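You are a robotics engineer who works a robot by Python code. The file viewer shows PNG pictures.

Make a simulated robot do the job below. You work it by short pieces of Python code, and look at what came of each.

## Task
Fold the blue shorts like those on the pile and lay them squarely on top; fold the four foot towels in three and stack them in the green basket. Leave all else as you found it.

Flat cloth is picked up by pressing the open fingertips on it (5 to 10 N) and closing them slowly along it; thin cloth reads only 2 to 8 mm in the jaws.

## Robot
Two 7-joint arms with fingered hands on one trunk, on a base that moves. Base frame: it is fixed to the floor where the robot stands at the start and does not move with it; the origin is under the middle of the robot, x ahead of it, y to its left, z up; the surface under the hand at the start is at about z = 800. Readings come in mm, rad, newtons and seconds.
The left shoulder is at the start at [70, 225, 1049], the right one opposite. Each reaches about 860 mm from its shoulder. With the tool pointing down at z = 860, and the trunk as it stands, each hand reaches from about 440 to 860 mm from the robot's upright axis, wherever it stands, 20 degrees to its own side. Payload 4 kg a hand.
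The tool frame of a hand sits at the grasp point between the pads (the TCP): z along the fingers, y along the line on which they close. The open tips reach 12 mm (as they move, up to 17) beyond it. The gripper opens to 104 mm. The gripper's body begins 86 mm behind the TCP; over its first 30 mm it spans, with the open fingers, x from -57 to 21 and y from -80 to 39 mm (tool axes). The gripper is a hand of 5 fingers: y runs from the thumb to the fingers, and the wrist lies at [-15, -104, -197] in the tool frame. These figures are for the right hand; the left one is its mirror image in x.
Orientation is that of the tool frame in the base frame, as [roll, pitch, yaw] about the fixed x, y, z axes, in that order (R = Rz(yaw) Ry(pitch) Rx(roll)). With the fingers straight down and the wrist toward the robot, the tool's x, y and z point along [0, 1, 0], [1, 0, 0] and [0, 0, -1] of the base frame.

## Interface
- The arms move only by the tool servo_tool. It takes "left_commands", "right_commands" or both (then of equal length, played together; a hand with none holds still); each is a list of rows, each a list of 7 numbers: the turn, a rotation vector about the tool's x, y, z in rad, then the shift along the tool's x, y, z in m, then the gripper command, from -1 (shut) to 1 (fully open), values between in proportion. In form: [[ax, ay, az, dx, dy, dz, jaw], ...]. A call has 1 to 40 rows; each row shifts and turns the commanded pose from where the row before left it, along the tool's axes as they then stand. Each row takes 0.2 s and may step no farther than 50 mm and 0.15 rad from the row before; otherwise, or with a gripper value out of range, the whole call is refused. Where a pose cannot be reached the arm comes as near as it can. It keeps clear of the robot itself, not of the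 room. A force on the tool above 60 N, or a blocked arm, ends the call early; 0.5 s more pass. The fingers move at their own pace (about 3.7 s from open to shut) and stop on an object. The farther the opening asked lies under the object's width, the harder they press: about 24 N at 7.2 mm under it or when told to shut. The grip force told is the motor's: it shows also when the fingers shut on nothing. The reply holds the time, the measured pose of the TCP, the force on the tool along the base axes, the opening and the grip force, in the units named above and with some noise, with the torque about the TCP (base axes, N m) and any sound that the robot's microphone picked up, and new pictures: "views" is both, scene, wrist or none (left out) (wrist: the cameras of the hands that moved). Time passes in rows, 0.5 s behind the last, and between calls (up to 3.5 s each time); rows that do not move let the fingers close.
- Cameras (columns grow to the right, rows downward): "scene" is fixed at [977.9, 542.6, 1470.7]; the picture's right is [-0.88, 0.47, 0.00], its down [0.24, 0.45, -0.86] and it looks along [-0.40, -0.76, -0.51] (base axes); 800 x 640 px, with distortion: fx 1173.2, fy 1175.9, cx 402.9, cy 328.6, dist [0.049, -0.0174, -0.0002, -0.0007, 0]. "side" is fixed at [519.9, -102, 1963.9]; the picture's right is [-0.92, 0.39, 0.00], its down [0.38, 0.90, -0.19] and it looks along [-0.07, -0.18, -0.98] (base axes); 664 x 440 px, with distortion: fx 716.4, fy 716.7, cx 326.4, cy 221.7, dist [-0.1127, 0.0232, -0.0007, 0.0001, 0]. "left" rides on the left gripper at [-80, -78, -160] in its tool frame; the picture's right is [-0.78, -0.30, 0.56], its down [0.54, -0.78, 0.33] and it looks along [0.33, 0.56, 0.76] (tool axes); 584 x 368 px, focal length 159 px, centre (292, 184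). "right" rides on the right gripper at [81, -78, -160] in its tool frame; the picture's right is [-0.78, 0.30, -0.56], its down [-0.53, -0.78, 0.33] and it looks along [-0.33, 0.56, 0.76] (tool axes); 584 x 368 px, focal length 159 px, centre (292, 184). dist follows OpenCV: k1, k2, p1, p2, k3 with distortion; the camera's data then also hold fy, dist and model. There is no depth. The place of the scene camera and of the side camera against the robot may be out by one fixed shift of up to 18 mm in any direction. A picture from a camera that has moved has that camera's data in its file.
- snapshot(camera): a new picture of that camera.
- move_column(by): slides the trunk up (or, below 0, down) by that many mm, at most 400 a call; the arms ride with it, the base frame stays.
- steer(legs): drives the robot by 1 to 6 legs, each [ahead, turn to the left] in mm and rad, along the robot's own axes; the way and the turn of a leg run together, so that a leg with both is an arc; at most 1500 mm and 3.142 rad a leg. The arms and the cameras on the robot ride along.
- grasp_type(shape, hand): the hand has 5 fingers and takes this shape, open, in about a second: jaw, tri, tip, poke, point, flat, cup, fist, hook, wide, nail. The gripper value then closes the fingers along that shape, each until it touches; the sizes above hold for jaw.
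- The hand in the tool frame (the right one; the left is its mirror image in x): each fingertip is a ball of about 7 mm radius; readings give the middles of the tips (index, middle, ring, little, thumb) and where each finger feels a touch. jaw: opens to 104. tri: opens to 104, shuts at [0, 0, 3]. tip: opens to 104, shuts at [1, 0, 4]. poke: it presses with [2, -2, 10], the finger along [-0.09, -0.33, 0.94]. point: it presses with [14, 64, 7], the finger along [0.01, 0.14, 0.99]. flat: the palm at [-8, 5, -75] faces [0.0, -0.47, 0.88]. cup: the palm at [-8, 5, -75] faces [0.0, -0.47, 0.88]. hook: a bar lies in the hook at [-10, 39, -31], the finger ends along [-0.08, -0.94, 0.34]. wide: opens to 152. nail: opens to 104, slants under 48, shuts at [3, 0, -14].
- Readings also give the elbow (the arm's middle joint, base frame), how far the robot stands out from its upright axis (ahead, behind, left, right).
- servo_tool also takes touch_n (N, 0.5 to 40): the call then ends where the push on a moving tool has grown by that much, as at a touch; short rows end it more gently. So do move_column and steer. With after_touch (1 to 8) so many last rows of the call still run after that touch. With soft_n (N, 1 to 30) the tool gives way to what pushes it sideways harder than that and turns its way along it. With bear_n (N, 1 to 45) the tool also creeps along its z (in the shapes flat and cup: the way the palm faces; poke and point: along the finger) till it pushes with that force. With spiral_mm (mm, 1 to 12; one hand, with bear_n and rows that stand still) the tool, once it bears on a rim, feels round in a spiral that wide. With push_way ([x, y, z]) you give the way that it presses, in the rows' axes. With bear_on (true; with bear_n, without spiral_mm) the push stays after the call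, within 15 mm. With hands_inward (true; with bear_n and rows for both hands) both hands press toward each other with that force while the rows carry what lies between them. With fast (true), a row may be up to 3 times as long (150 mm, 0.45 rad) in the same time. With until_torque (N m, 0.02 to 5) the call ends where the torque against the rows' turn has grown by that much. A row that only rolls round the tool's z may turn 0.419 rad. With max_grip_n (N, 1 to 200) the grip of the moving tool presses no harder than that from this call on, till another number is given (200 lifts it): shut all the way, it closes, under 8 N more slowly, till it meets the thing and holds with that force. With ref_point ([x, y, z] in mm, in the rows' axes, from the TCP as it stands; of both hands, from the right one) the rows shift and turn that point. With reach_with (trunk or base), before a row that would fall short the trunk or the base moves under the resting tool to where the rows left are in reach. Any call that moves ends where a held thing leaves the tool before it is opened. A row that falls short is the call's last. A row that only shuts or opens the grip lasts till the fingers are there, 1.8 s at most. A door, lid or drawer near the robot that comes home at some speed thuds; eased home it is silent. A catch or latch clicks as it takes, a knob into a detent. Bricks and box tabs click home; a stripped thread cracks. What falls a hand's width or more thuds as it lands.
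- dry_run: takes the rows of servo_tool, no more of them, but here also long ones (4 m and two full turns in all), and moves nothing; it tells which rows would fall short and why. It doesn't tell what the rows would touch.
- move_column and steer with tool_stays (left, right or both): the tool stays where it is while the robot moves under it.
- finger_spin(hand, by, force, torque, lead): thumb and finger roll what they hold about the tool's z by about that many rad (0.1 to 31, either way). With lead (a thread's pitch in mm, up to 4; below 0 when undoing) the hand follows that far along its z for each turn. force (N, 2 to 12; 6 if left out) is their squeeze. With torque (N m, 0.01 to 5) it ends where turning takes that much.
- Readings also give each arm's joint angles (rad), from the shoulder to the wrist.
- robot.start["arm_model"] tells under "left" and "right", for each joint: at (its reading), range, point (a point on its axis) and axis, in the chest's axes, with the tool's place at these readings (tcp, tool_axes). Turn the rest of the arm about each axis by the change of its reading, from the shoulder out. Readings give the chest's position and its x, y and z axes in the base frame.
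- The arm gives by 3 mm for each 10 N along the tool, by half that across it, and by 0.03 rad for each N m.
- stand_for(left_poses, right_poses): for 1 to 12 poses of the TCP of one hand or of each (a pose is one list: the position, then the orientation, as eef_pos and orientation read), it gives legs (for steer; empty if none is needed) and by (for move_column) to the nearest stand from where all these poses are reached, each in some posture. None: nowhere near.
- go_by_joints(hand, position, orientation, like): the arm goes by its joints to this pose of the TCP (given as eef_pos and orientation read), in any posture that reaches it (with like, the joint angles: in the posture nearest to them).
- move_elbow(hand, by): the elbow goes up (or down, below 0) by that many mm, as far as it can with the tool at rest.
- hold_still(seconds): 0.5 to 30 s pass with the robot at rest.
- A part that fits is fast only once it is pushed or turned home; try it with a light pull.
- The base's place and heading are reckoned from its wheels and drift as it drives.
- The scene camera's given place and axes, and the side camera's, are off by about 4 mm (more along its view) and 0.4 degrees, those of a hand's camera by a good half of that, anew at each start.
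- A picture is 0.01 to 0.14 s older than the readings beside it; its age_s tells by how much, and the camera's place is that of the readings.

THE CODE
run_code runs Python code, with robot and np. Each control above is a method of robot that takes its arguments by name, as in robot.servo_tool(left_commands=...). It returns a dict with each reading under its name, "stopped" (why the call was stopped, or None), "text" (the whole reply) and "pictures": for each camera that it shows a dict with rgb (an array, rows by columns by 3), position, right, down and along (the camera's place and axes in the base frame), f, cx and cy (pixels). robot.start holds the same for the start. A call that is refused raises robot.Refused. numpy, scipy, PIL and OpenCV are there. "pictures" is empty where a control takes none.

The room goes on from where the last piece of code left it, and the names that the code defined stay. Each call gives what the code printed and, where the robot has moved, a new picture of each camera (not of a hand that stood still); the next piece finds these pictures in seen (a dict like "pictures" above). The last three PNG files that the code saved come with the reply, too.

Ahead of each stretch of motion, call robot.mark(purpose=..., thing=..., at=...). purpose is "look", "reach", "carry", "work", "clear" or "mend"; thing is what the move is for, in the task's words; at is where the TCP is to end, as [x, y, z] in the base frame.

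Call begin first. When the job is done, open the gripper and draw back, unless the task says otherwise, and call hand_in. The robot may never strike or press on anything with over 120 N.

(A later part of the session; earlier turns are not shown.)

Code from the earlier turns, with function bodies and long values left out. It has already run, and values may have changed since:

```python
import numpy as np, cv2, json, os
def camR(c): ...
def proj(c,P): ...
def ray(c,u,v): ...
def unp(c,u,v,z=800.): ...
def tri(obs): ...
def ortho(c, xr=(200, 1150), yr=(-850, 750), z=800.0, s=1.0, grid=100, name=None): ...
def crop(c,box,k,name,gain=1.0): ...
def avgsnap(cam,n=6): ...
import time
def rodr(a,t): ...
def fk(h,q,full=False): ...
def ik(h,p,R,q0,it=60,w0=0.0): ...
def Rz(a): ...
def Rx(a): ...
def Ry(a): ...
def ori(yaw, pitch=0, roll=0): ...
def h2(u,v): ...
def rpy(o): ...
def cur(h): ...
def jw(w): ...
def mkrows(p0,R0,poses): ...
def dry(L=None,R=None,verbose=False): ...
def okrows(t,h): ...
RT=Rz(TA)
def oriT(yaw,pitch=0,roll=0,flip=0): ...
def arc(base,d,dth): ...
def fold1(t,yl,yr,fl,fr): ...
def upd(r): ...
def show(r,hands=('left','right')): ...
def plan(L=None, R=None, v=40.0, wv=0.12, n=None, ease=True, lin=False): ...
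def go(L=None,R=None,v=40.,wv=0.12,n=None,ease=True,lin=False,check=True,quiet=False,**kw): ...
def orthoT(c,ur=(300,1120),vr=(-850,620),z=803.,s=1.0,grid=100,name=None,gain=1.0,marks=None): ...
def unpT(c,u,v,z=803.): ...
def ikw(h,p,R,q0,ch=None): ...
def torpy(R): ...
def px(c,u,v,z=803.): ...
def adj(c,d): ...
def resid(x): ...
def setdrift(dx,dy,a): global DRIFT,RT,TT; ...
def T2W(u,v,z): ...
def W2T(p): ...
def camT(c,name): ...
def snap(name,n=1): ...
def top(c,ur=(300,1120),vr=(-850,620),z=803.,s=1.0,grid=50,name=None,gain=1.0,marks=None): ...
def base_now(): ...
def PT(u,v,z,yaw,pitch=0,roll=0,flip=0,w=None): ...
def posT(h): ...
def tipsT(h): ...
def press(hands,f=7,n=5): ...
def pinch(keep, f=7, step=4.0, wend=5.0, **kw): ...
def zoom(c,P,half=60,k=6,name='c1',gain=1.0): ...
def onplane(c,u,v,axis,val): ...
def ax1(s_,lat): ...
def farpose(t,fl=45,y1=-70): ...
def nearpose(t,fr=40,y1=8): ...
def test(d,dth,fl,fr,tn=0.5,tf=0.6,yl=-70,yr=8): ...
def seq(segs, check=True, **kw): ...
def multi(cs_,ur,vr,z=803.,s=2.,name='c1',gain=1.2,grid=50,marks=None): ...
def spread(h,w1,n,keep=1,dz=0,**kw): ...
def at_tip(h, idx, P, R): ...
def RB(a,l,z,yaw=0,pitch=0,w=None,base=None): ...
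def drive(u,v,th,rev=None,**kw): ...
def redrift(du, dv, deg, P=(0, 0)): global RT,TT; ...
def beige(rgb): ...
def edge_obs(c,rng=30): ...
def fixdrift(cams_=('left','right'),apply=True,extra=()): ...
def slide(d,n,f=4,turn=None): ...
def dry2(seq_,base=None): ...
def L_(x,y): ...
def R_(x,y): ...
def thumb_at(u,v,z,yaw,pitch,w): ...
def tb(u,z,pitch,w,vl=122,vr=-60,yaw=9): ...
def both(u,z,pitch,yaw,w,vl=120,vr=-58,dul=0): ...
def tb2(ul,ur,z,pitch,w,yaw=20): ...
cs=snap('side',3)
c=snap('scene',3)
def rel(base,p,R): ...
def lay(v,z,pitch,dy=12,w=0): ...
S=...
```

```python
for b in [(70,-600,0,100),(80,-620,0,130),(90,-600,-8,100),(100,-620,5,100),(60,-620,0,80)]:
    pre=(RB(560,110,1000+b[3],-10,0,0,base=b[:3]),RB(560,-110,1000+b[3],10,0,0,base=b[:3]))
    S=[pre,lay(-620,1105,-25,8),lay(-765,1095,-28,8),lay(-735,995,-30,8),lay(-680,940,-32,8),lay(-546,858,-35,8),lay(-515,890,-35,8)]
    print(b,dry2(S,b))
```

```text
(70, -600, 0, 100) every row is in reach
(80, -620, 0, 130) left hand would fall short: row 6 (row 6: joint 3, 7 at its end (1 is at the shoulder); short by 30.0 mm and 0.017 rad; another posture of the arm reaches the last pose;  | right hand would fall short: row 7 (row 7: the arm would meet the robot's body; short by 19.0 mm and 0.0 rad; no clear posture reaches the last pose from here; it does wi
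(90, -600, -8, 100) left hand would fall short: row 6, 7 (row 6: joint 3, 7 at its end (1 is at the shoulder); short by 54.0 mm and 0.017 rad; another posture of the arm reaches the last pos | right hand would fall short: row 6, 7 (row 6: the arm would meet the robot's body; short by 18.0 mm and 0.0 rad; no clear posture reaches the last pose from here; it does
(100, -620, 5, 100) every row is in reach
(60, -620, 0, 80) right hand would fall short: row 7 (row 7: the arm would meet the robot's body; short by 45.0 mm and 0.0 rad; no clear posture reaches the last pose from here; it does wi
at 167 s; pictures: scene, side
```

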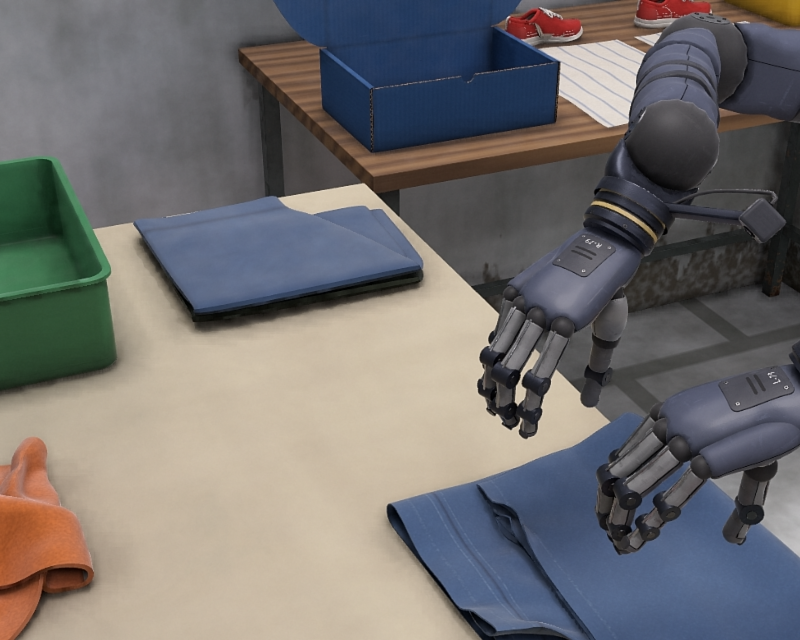

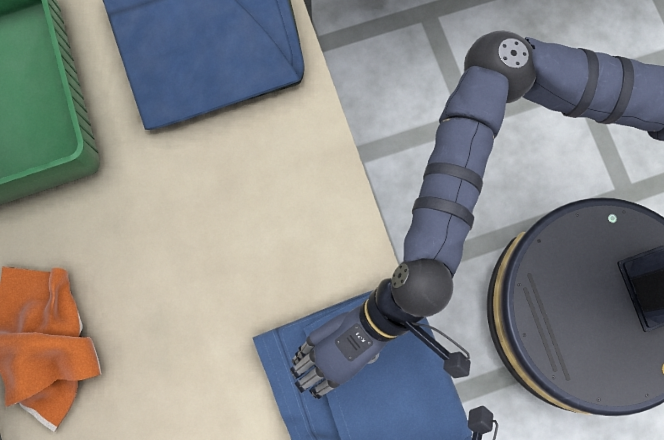

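```python
robot.mark(purpose='work',thing='blue shorts',at=T2W(435,85,822).round().tolist())
r=go(L=[PT(462,88,824,-16,1,w=70)],R=[PT(465,-70,824,16,1,w=70)],v=25,quiet=True)
r=press(('left','right'),f=4.5,n=4); print(tipsT('left')[[0,4]],tipsT('right')[[0,4]])
r=slide({'left':(-23,0),'right':(-30,0)},4,f=4.5)
robot.mark(purpose='reach',thing='blue shorts',at=T2W(345,105,815).round().tolist())
def both(u,z,pitch,yaw,w,vl=103,vr=-113,dul=0):
    return PT(u+dul,vl,z,-yaw,pitch,w=w),PT(u,vr,z,yaw,pitch,w=w)
S=[(PT(432,90,865,-15,6,w=80),PT(430,-75,865,15,6,w=80)),both(350,885,30,12,90)]
r=go(L=[a for a,b in S],R=[b for a,b in S],v=30,quiet=True)
r=upd(robot.steer(legs=[[-70,0]]))
S=[both(275,845,60,9,90),both(280,800,80,8,90)]
r=go(L=[a for a,b in S],R=[b for a,b in S],v=32)
cl=snap('left'); cr=snap('right'); cs=snap('side')
top(cs,(280,660),(-200,160),z=815,s=1.5,grid=25,name='c1')
```

```text
t=171.1 stopped=None
 left: T[462.2, 87.7, 820.6] F=[-1.2, -2.8, 2.3] w=69.6 g=0.0 elbowT=[193.0, 388.0, 968.0]
 right: T[465.2, -70.1, 821.5] F=[-0.3, 0.0, 2.4] w=69.2 g=0.1 elbowT=[183.0, -363.0, 1049.0]
  left_mean force: [-1.05, -2.16, 1.38]
  right_mean force: [-0.25, -0.4, 1.88]
  left joints allow a turn about the tool's z of: [1.92, -2.094]
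  right joints allow a turn about the tool's z of: [2.269, -1.92]
[[501.4  70.3 816.9]
 [420.4  99.3 817.2]] [[503.1 -53.  817.9]
 [423.9 -82.  817.7]]
t=172.4 stopped=None
 left: T[439.0, 87.8, 820.2] F=[1.0, -0.1, 4.8] w=71.2 g=0.1 elbowT=[187.0, 398.0, 965.0]
 right: T[435.2, -69.4, 819.7] F=[0.6, -0.7, 3.4] w=69.6 g=0.0 elbowT=[175.0, -377.0, 1048.0]
  left joints allow a turn about the tool's z of: [2.094, -2.443]
  right joints allow a turn about the tool's z of: [2.618, -2.269]
32
rows 10, wall 3s; err {'left': [-11.4, 7.1, 0.1], 'right': [-11.7, 7.4, 0.6]}
t=178.7 stopped=None
 left: T[279.1, 102.7, 800.1] F=[-3.7, 0.6, 2.3] w=88.8 g=0.0 elbowT=[9.0, 434.0, 833.0]
 right: T[278.9, -113.0, 800.6] F=[-1.8, 0.4, -0.6] w=88.0 g=0.0 elbowT=[10.0, -420.0, 885.0]
  left joints allow a turn about the tool's z of: [4.712, -2.443]
  right joints allow a turn about the tool's z of: [2.967, -4.538]
at 179 s; pictures: scene, right, left, side, c1.png
```

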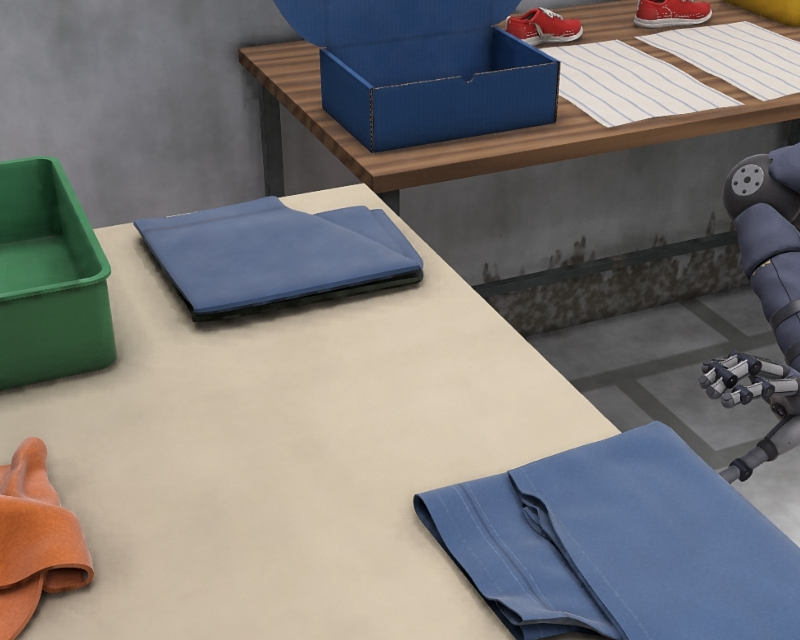

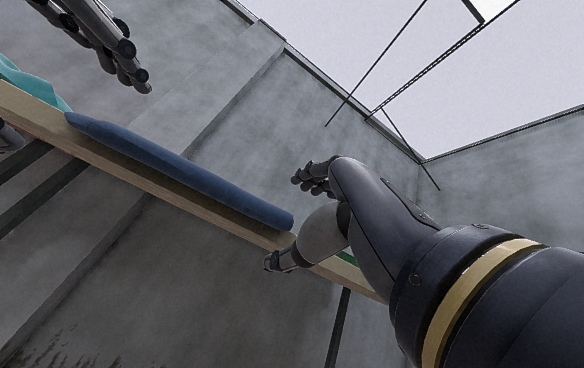

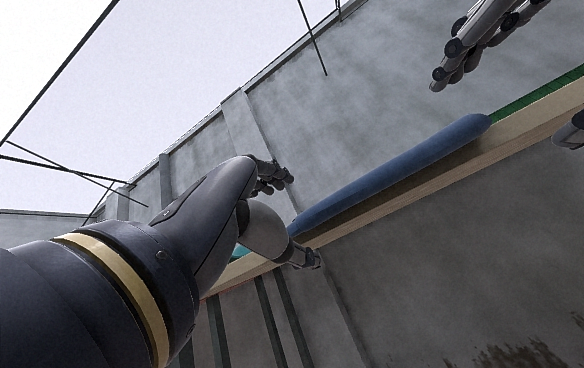

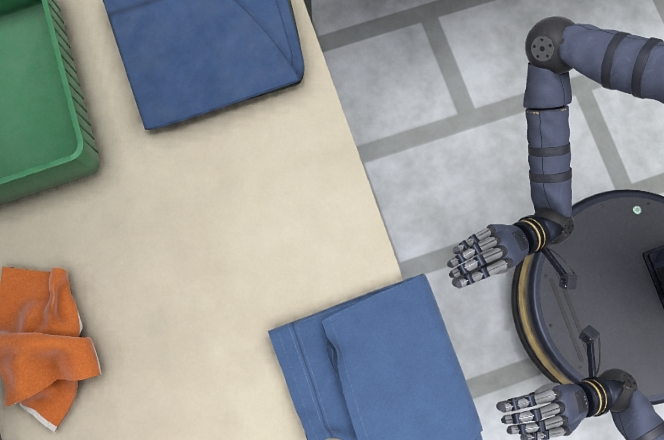

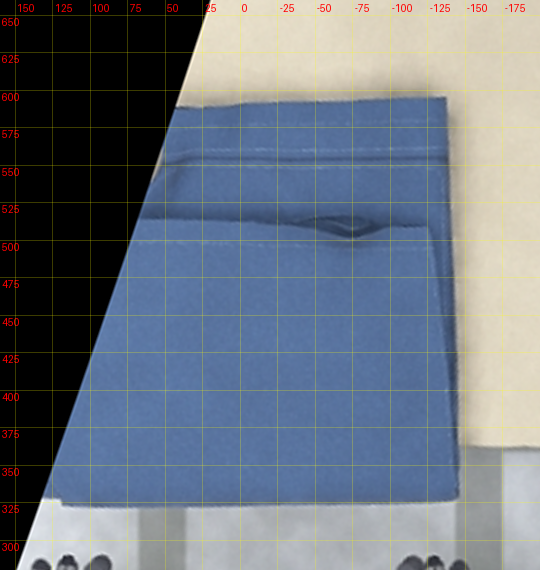

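```python
print(tipsT('left')[[1,4]],tipsT('right')[[1,4]])
def both(u,z,pitch,yaw,w,vl=98,vr=-112,dul=0):
    return PT(u+dul,vl,z,-yaw,pitch,w=w),PT(u,vr,z,yaw,pitch,w=w)
r=seq([(*both(346,806,85,8,66),5),(*both(346,807,85,8,20),8),(*both(346,807,85,8,0),1),(*both(346,807,85,8,0),1)])
print(tipsT('left')[[0,1,4]],tipsT('right')[[0,1,4]])
cl=snap('left'); cr=snap('right')
crop(cl,(220,60,584,330),2,'c1',1.5); crop(cr,(0,60,364,330),2,'c2',1.5)
```

```text
[[293.7 111.5 850.5]
 [272.7 103.5 747.1]] [[ 292.8 -121.8  851.2]
 [ 273.1 -113.8  748.6]]
wall 82s
t=184.0 stopped=None
 left: T[346.4, 98.2, 807.1] F=[-3.0, -0.6, 1.4] w=14.8 g=24.1 elbowT=[38.0, 409.0, 838.0]
 right: T[346.8, -111.5, 806.2] F=[-3.5, 0.8, -1.7] w=12.8 g=23.5 elbowT=[37.0, -396.0, 885.0]
  left_mean force: [-2.77, -0.61, 1.4]
  right_mean force: [-3.31, 0.58, -1.87]
  left joints allow a turn about the tool's z of: [4.887, -2.269]
  right joints allow a turn about the tool's z of: [2.967, -4.887]
[[350.3  92.2 822.6]
 [351.5 109.5 822.1]
 [345.2  97.2 803.9]] [[ 351.2 -104.9  819.8]
 [ 352.7 -121.5  820.1]
 [ 346.1 -110.4  802. ]]
at 184 s; pictures: scene, right, left, side, c1.png, c2.png
```

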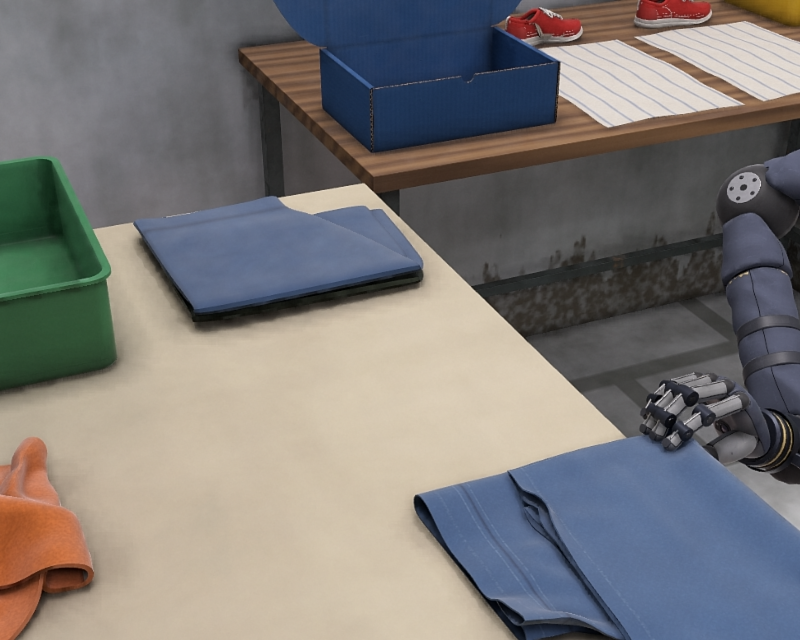

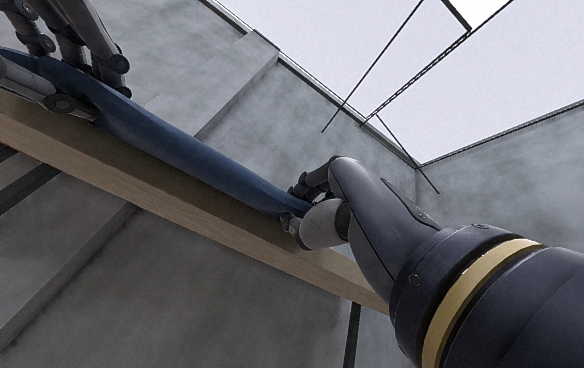

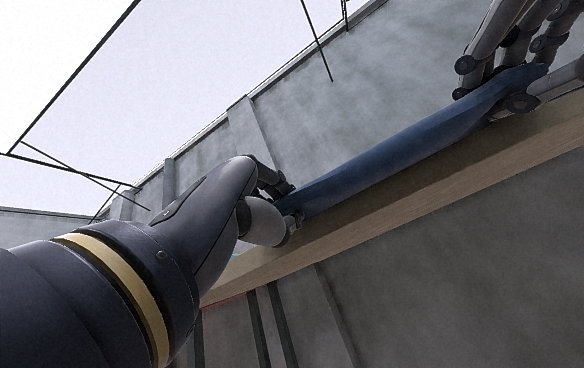

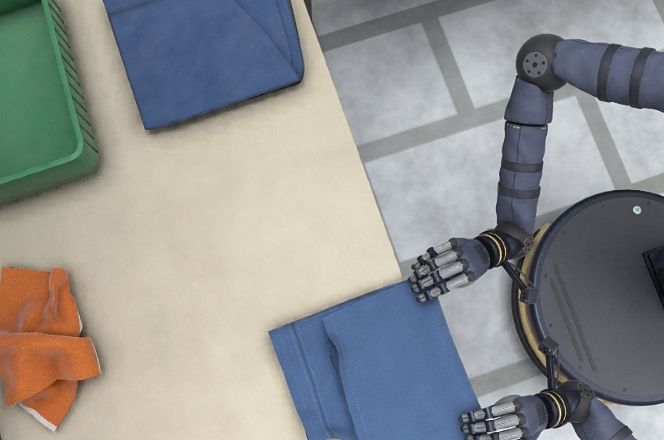

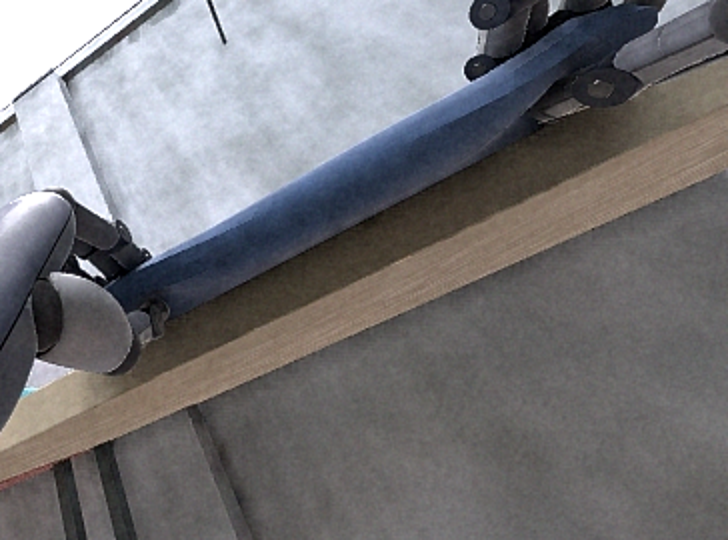

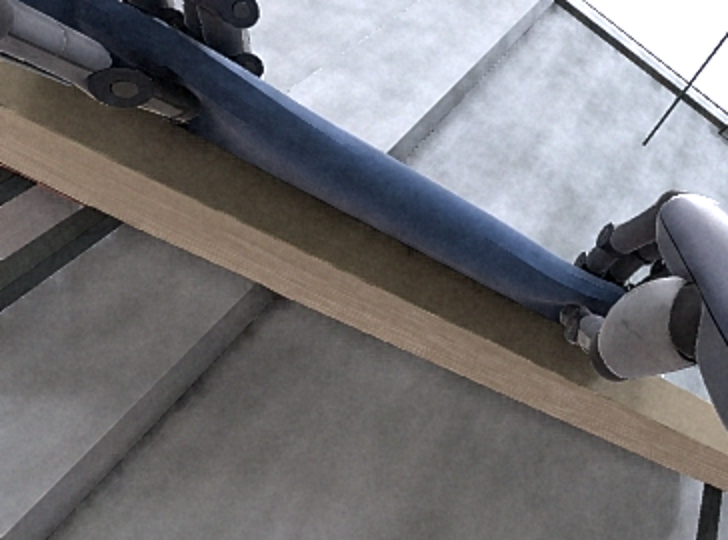

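```python
robot.mark(purpose='carry',thing='blue shorts',at=T2W(445,-546,858).round().tolist())
S=[both(355,870,60,8,0),both(365,950,30,8,0),both(345,1020,5,8,0)]
r=go(L=[a for a,b in S],R=[b for a,b in S],v=24,wv=0.1)
assert not r['stopped']
r=upd(robot.move_column(by=100)); show(r); print(r['chest position'])
S=[both(235,1125,-5,8,0)]
r=go(L=[a for a,b in S],R=[b for a,b in S],v=24,wv=0.1)
print(base_now())
```

```text
rows 16, wall 126s; err {'left': [-10.9, 7.9, -0.3], 'right': [-10.0, 7.5, -0.0]}
t=188.0 stopped=None
 left: T[344.7, 98.5, 1019.7] F=[-2.4, -2.1, -0.9] w=9.2 g=23.8 elbowT=[134.0, 389.0, 1060.0]
 right: T[345.6, -111.9, 1020.0] F=[-1.5, 1.1, -1.0] w=6.0 g=24.1 elbowT=[71.0, -403.0, 1131.0]
  left joints allow a turn about the tool's z of: [2.269, -2.094]
  right joints allow a turn about the tool's z of: [2.443, -2.269]
t=189.8 stopped=None
 left: T[344.7, 97.9, 1118.4] F=[-2.0, -0.7, 0.5] w=9.2 g=24.2 elbowT=[134.0, 389.0, 1160.0]
 right: T[345.7, -112.7, 1119.2] F=[-1.5, 0.8, -0.6] w=6.0 g=24.0 elbowT=[70.0, -404.0, 1232.0]
[-225.0, 41.5, 1144.8]
rows 7, wall 66s; err {'left': [-10.6, 7.8, 1.6], 'right': [-10.9, 7.4, 0.7]}
t=191.9 stopped=None
 left: T[234.9, 98.5, 1126.6] F=[-0.9, -1.4, 0.0] w=9.2 g=24.3 elbowT=[114.0, 412.0, 1219.0]
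 right: T[234.7, -111.9, 1125.7] F=[0.0, 0.6, -1.8] w=6.0 g=23.7 elbowT=[50.0, -419.0, 1248.0]
  left joints allow a turn about the tool's z of: [2.793, -2.269]
  right joints allow a turn about the tool's z of: [2.443, -2.793]
(np.float64(-238.6), np.float64(31.1), np.float64(-0.11))
at 192 s; pictures: scene, right, left, side
```

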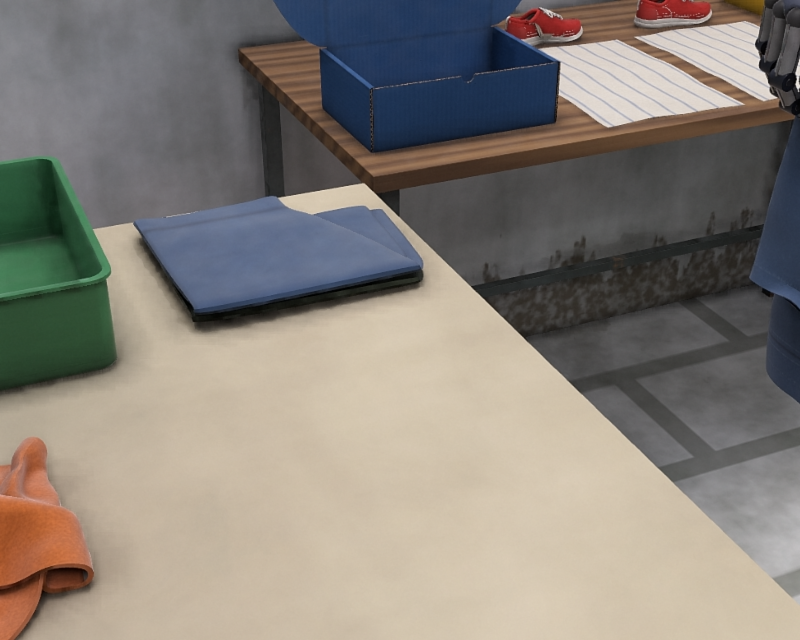

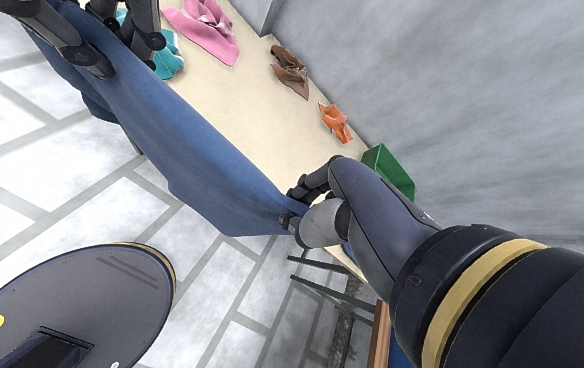

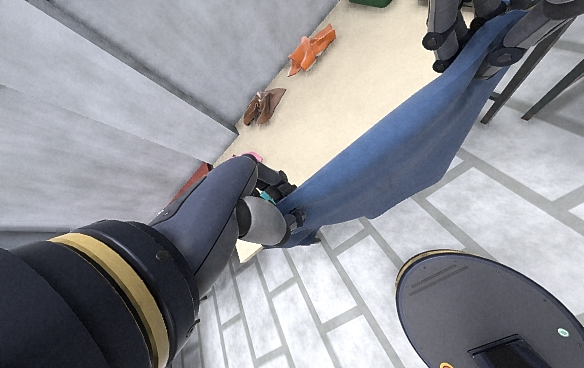

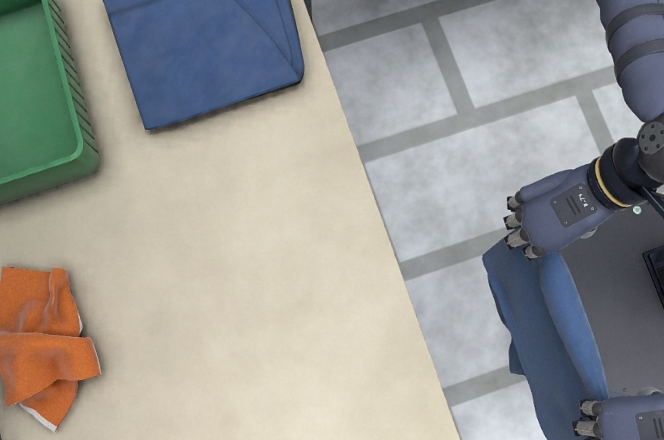

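```python
t0=time.time(); r=upd(robot.steer(legs=[[0,np.radians(-90)],[325,0],[491,np.radians(92)]])); show(r); print(base_now(),time.time()-t0)
fixdrift(apply=False)
cl=snap('left'); cr=snap('right'); multi([cl,cr],(330,1080),(-870,-300),z=803,s=1.1,gain=1.1)
```

```text
t=205.2 stopped=None
 left: T[530.7, -522.3, 1126.3] F=[-1.9, -1.1, -0.5] w=9.2 g=24.1 elbowT=[401.0, -213.0, 1218.0]
 right: T[535.7, -731.9, 1126.2] F=[-0.7, -0.2, -1.0] w=3.6 g=23.9 elbowT=[359.0, -1045.0, 1248.0]
  cut short: leg 3
(np.float64(58.9), np.float64(-602.0), np.float64(1.39)) 386.86787605285645
drift [-11.95  -2.76  -0.03] {0: (45, 0.1), 1: (4, 3.8), 5: (27, -1.2)}
at 206 s; pictures: scene, right, left, side, c1.png
```

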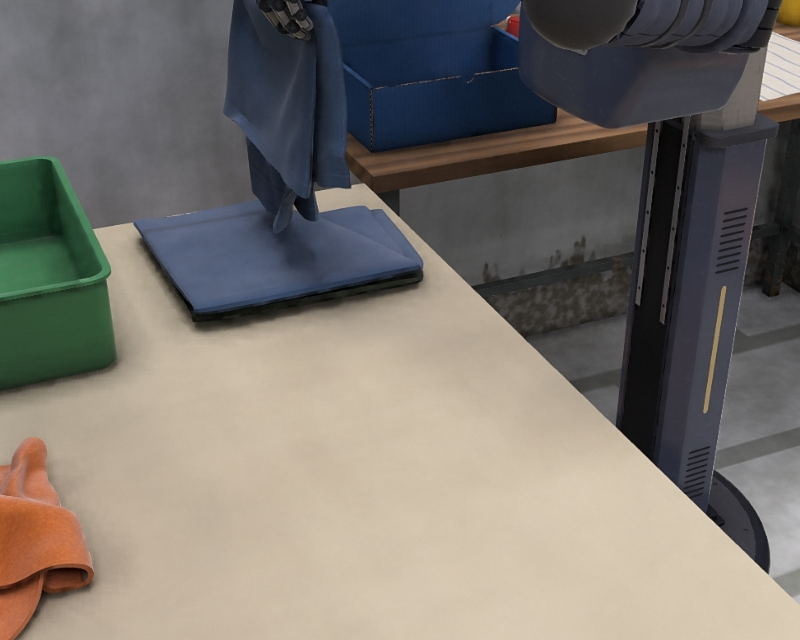

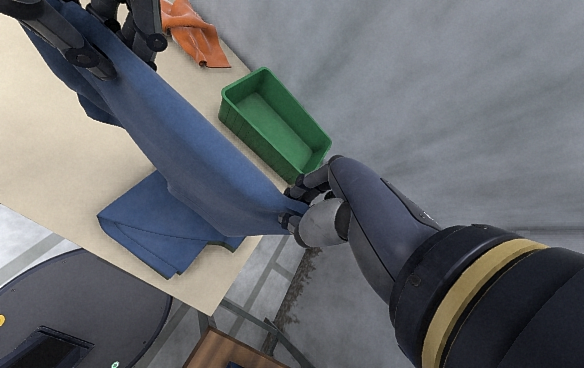

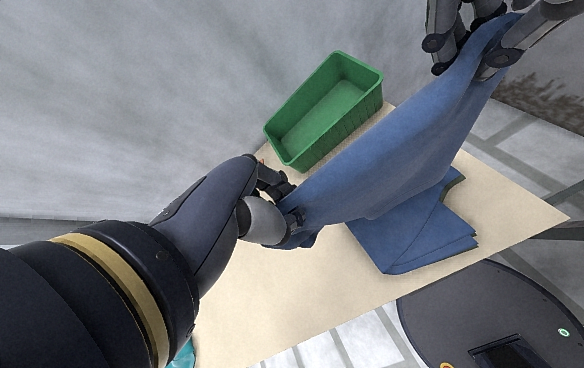

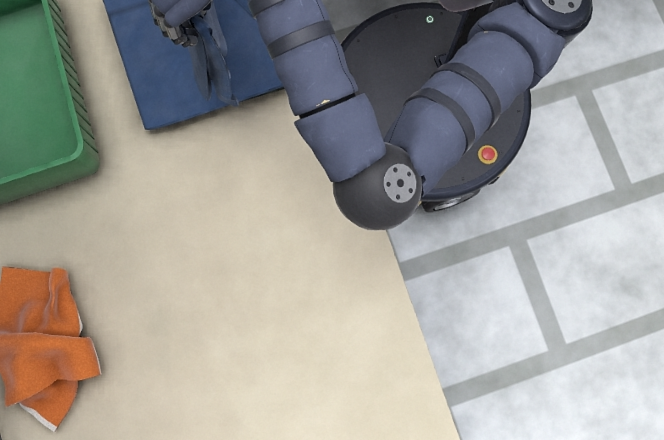

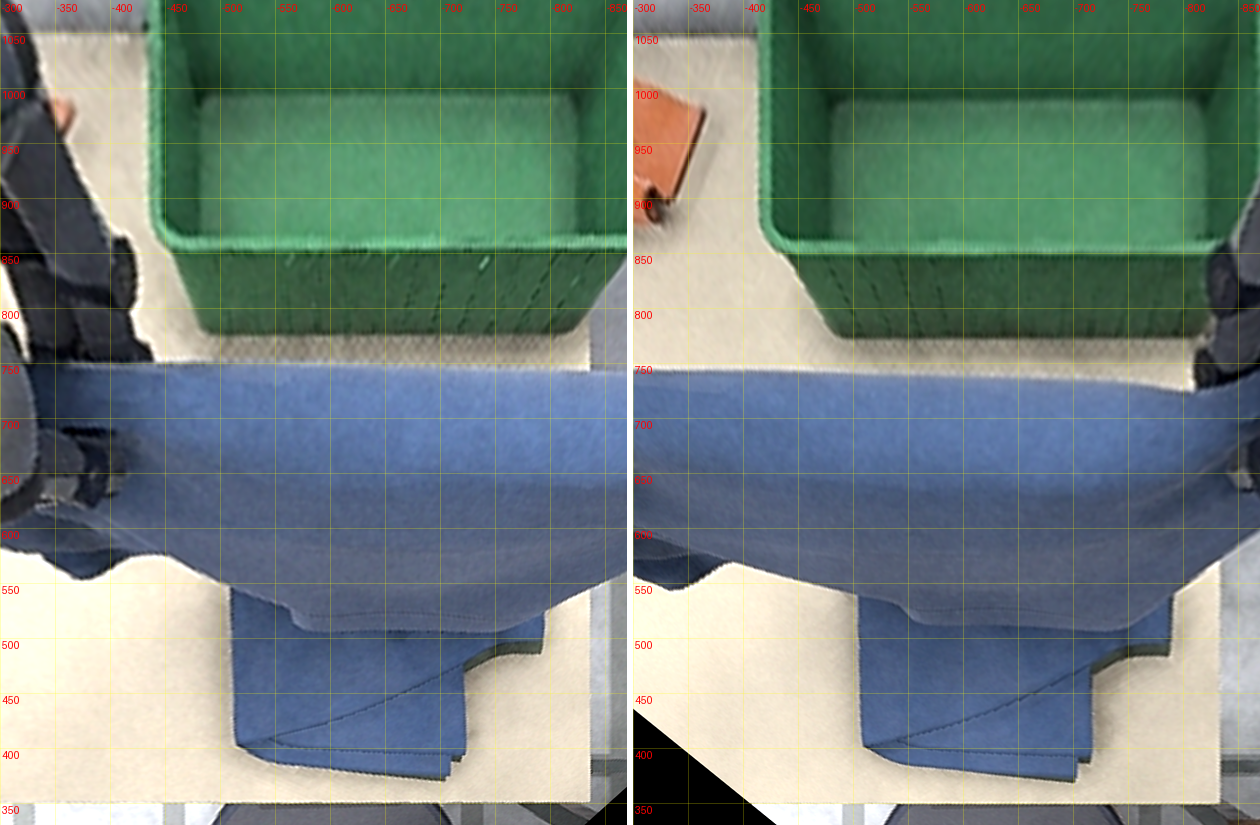

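```python
fixdrift(); print(base_now())
def lay(v,z,pitch,dy=8,w=0,rot=90,uc=563,sp=208):
    a=np.radians(rot+1.5); d=np.array([np.sin(a),-np.cos(a)])*sp/2
    return PT(uc-d[0],v-d[1],z,rot-dy,pitch,w=w),PT(uc+d[0],v+d[1],z,rot+dy,pitch,w=w)
S=[lay(-625,1122,-12,rot=30,uc=550),lay(-660,1118,-20,rot=60,uc=556),lay(-715,1110,-26,rot=84),lay(-765,1098,-28)]
S2=[lay(-738,1000,-30),lay(-682,942,-32),lay(-610,895,-34),lay(-546,858,-35),lay(-520,885,-35)]
print(dry2(S+S2))
r=go(L=[a for a,b in S],R=[b for a,b in S],v=24,wv=0.1)
```

```text
drift [-12.01  -2.89  -0.02] {0: (44, 0.0), 1: (4, 4.2), 5: (26, -1.9)}
(np.float64(70.9), np.float64(-599.3), np.float64(1.41))
every row is in reach
rows 20, wall 87s; err {'left': [1.3, 9.5, -0.3], 'right': [1.6, 9.3, -0.4]}
t=213.0 stopped=None
 left: T[459.1, -768.3, 1097.7] F=[-1.3, 1.1, -0.2] w=9.2 g=23.9 elbowT=[400.0, -459.0, 1322.0]
 right: T[667.4, -763.0, 1097.6] F=[-1.2, -0.1, -2.1] w=4.0 g=24.6 elbowT=[446.0, -937.0, 1221.0]
  left joints allow a turn about the tool's z of: [2.618, -0.175]
  right joints allow a turn about the tool's z of: [1.571, -0.524]
at 213 s; pictures: scene, right, left, side
```

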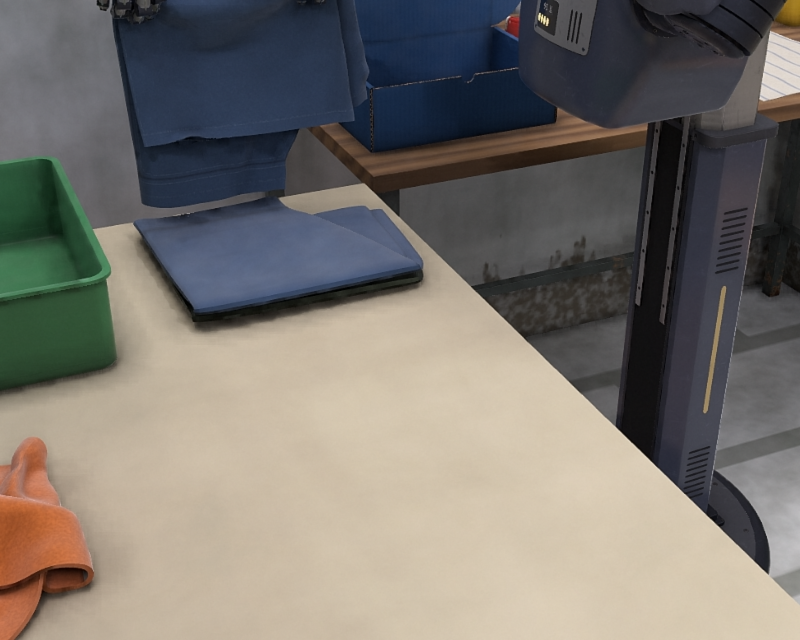

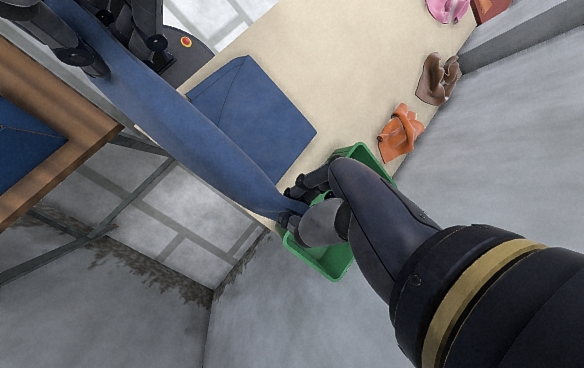

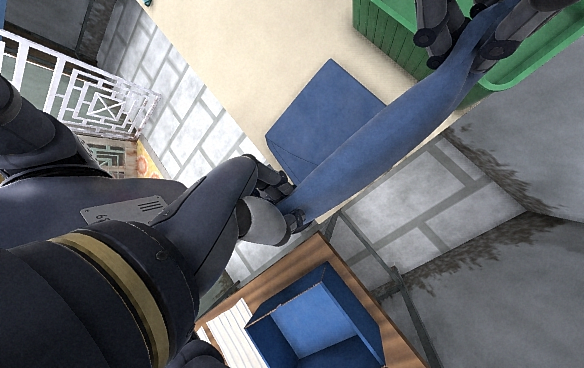

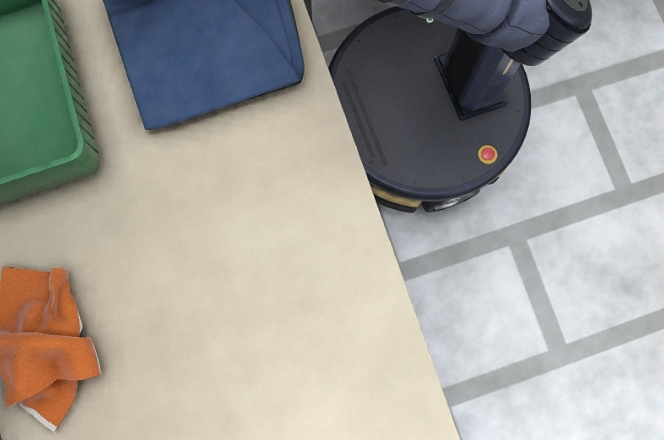

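```python
c=snap('scene')
for z in (845,853,860): print(z,unp(c,143,204,z).round(),unp(c,283,190,z).round())
for z in (915,925): print(z,unp(c,144,147,z).round(),unp(c,353,120,z).round())
S=[lay(-768,1068,-28),lay(-742,1005,-30),lay(-715,972,-31)]
r=go(L=[a for a,b in S],R=[b for a,b in S],v=16,wv=0.1)
c=snap('scene'); crop(c,(80,0,480,330),2.6,'c2',1.5)
```

```text
845 [ 688. -782.  845.] [ 511. -755.  845.]
853 [ 691. -764.  853.] [ 516. -737.  853.]
860 [ 694. -748.  860.] [ 521. -721.  860.]
915 [ 676. -795.  915.] [ 401. -783.  915.]
925 [ 681. -769.  925.] [ 410. -757.  925.]
rows 11, wall 49s; err {'left': [0.4, 10.1, -0.2], 'right': [0.4, 10.8, -0.1]}
t=217.7 stopped=None
 left: T[458.3, -717.7, 971.8] F=[-0.4, 0.1, 0.5] w=9.2 g=24.2 elbowT=[429.0, -408.0, 1291.0]
 right: T[666.2, -711.6, 971.9] F=[-1.7, -0.7, -0.3] w=4.0 g=23.9 elbowT=[462.0, -917.0, 1167.0]
  left joints allow a turn about the tool's z of: [6.283, -0.698]
  right joints allow a turn about the tool's z of: [2.443, -0.698]
at 218 s; pictures: scene, right, left, side, c2.png
```

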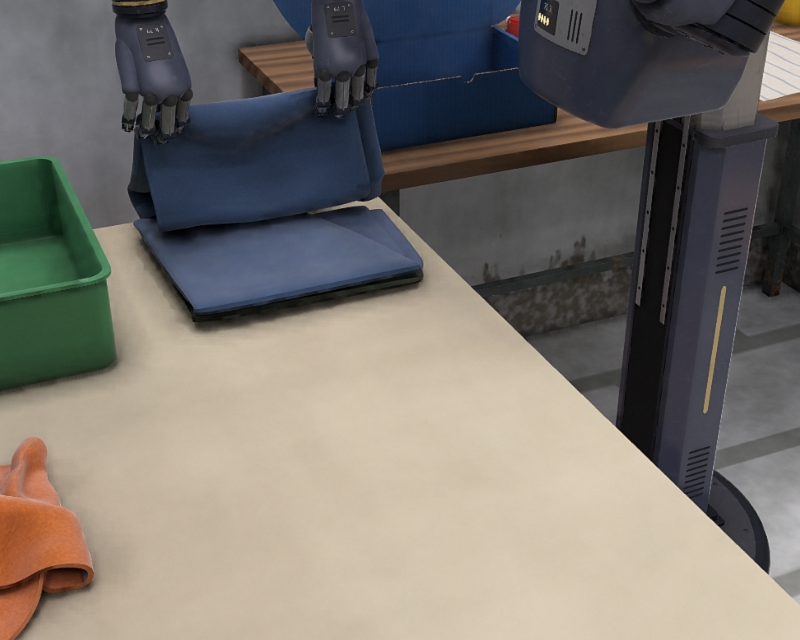

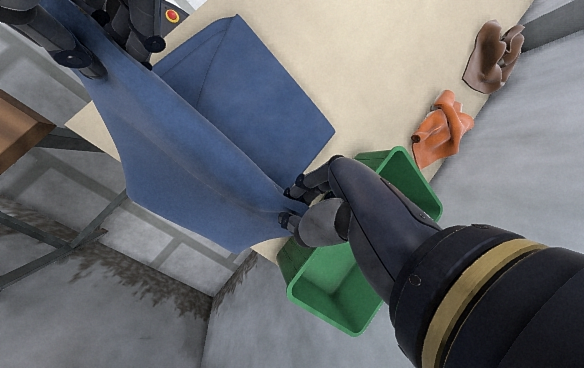

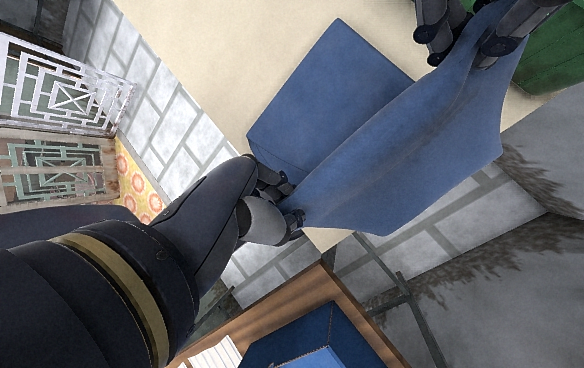

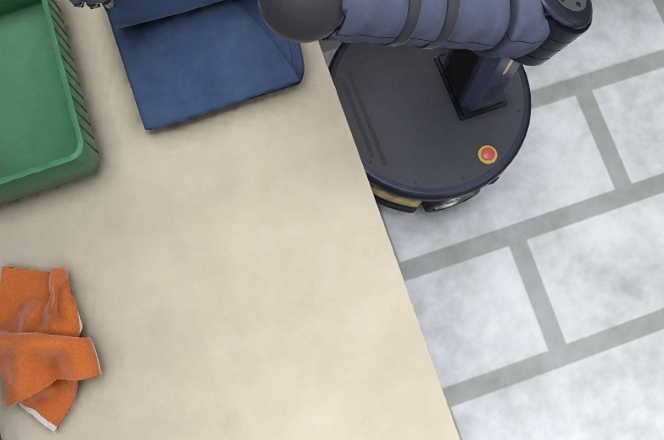

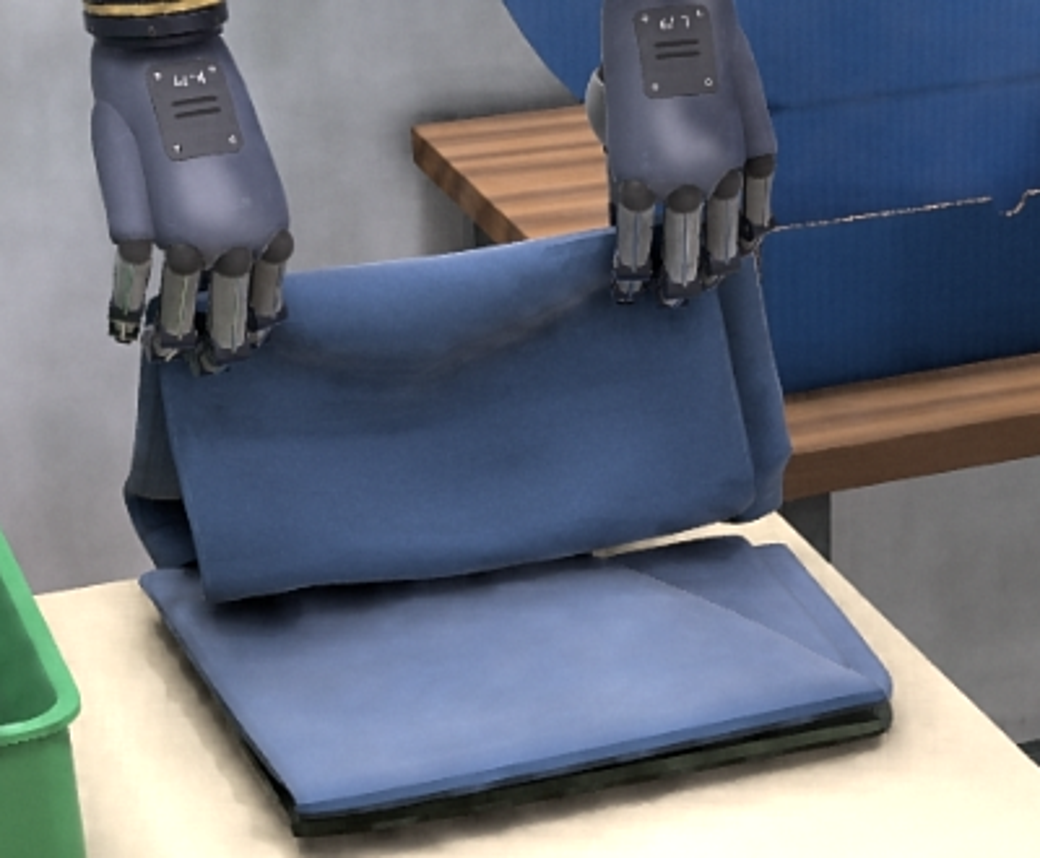

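```python
c=snap('scene',3); crop(c,(115,160,235,250),8,'c1',2.0)
cl=snap('left',2); cr=snap('right',2)
print(tri([(cl,501,151),(cr,250,250)]),tri([(cl,384,235),(cr,130,200)]))
for z in (825,835): print(unp(c,140,218,z).round(),unp(c,163,231,z).round())
multi([cl,cr],(380,760),(-900,-650),z=860,s=1.8,grid=25,gain=1.4,name='c2')
```

```text
(array([ 752.35793897, -866.15628261,  745.15248099]), [array([-3.4, -5.4]), array([-3.7,  2.9])]) (array([ 501.20957626, -866.30854073,  813.31976226]), [array([0.8, 0.7]), array([ 0.7, -0.9])])
[ 693. -785.  825.] [ 675. -736.  825.]
[ 697. -763.  835.] [ 679. -715.  835.]
at 218 s; pictures: c1.png, c2.png
```

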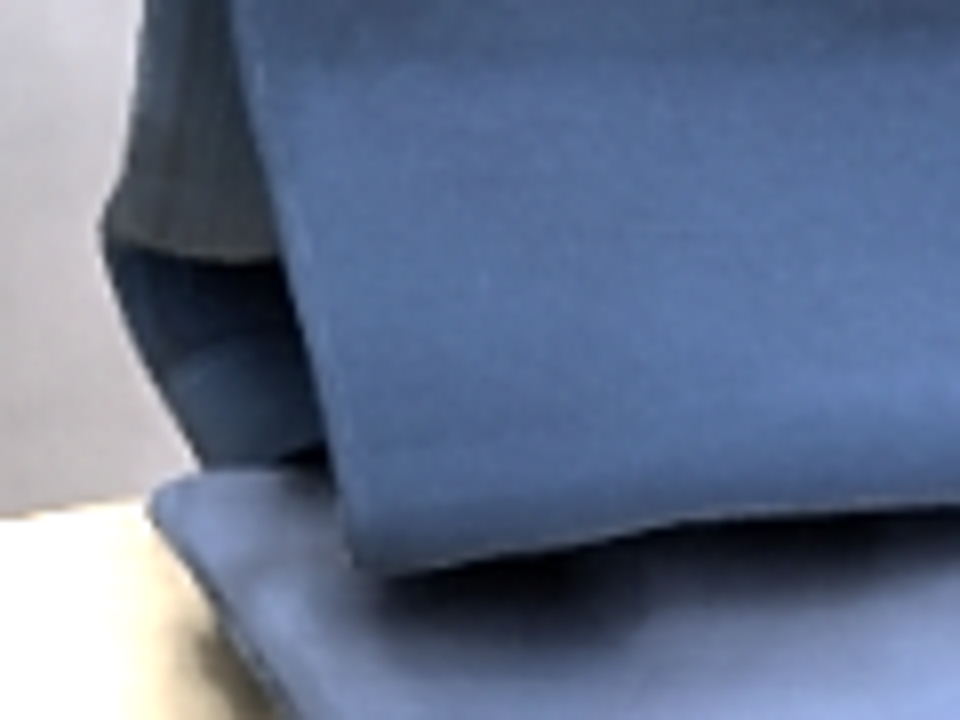

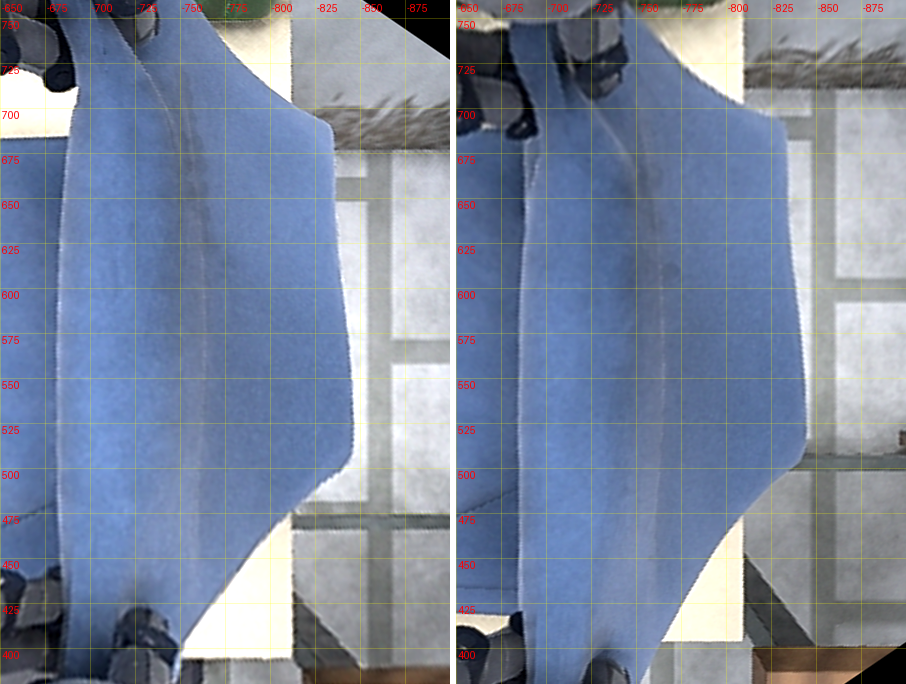

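```python
S=[lay(-668,945,-32),lay(-605,905,-34),lay(-560,878,-35)]
r=go(L=[a for a,b in S],R=[b for a,b in S],v=18,wv=0.1)
c=snap('scene'); crop(c,(100,120,480,340),3,'c2',1.4)
multi([snap('left'),snap('right')],(360,760),(-860,-480),z=835,s=1.7,grid=25,gain=1.2,name='c1')
```

```text
rows 13, wall 69s; err {'left': [1.3, 9.9, -0.8], 'right': [0.9, 9.3, -0.6]}
t=221.1 stopped=None
 left: T[459.1, -562.8, 877.2] F=[-0.6, -1.8, 1.9] w=9.2 g=23.9 elbowT=[423.0, -281.0, 1279.0]
 right: T[666.7, -558.0, 877.4] F=[-2.0, 0.0, -1.0] w=4.0 g=23.8 elbowT=[469.0, -759.0, 1119.0]
  left joints allow a turn about the tool's z of: [2.443, -1.047]
  right joints allow a turn about the tool's z of: [1.745, -0.175]
at 221 s; pictures: scene, right, left, side, c2.png, c1.png
```

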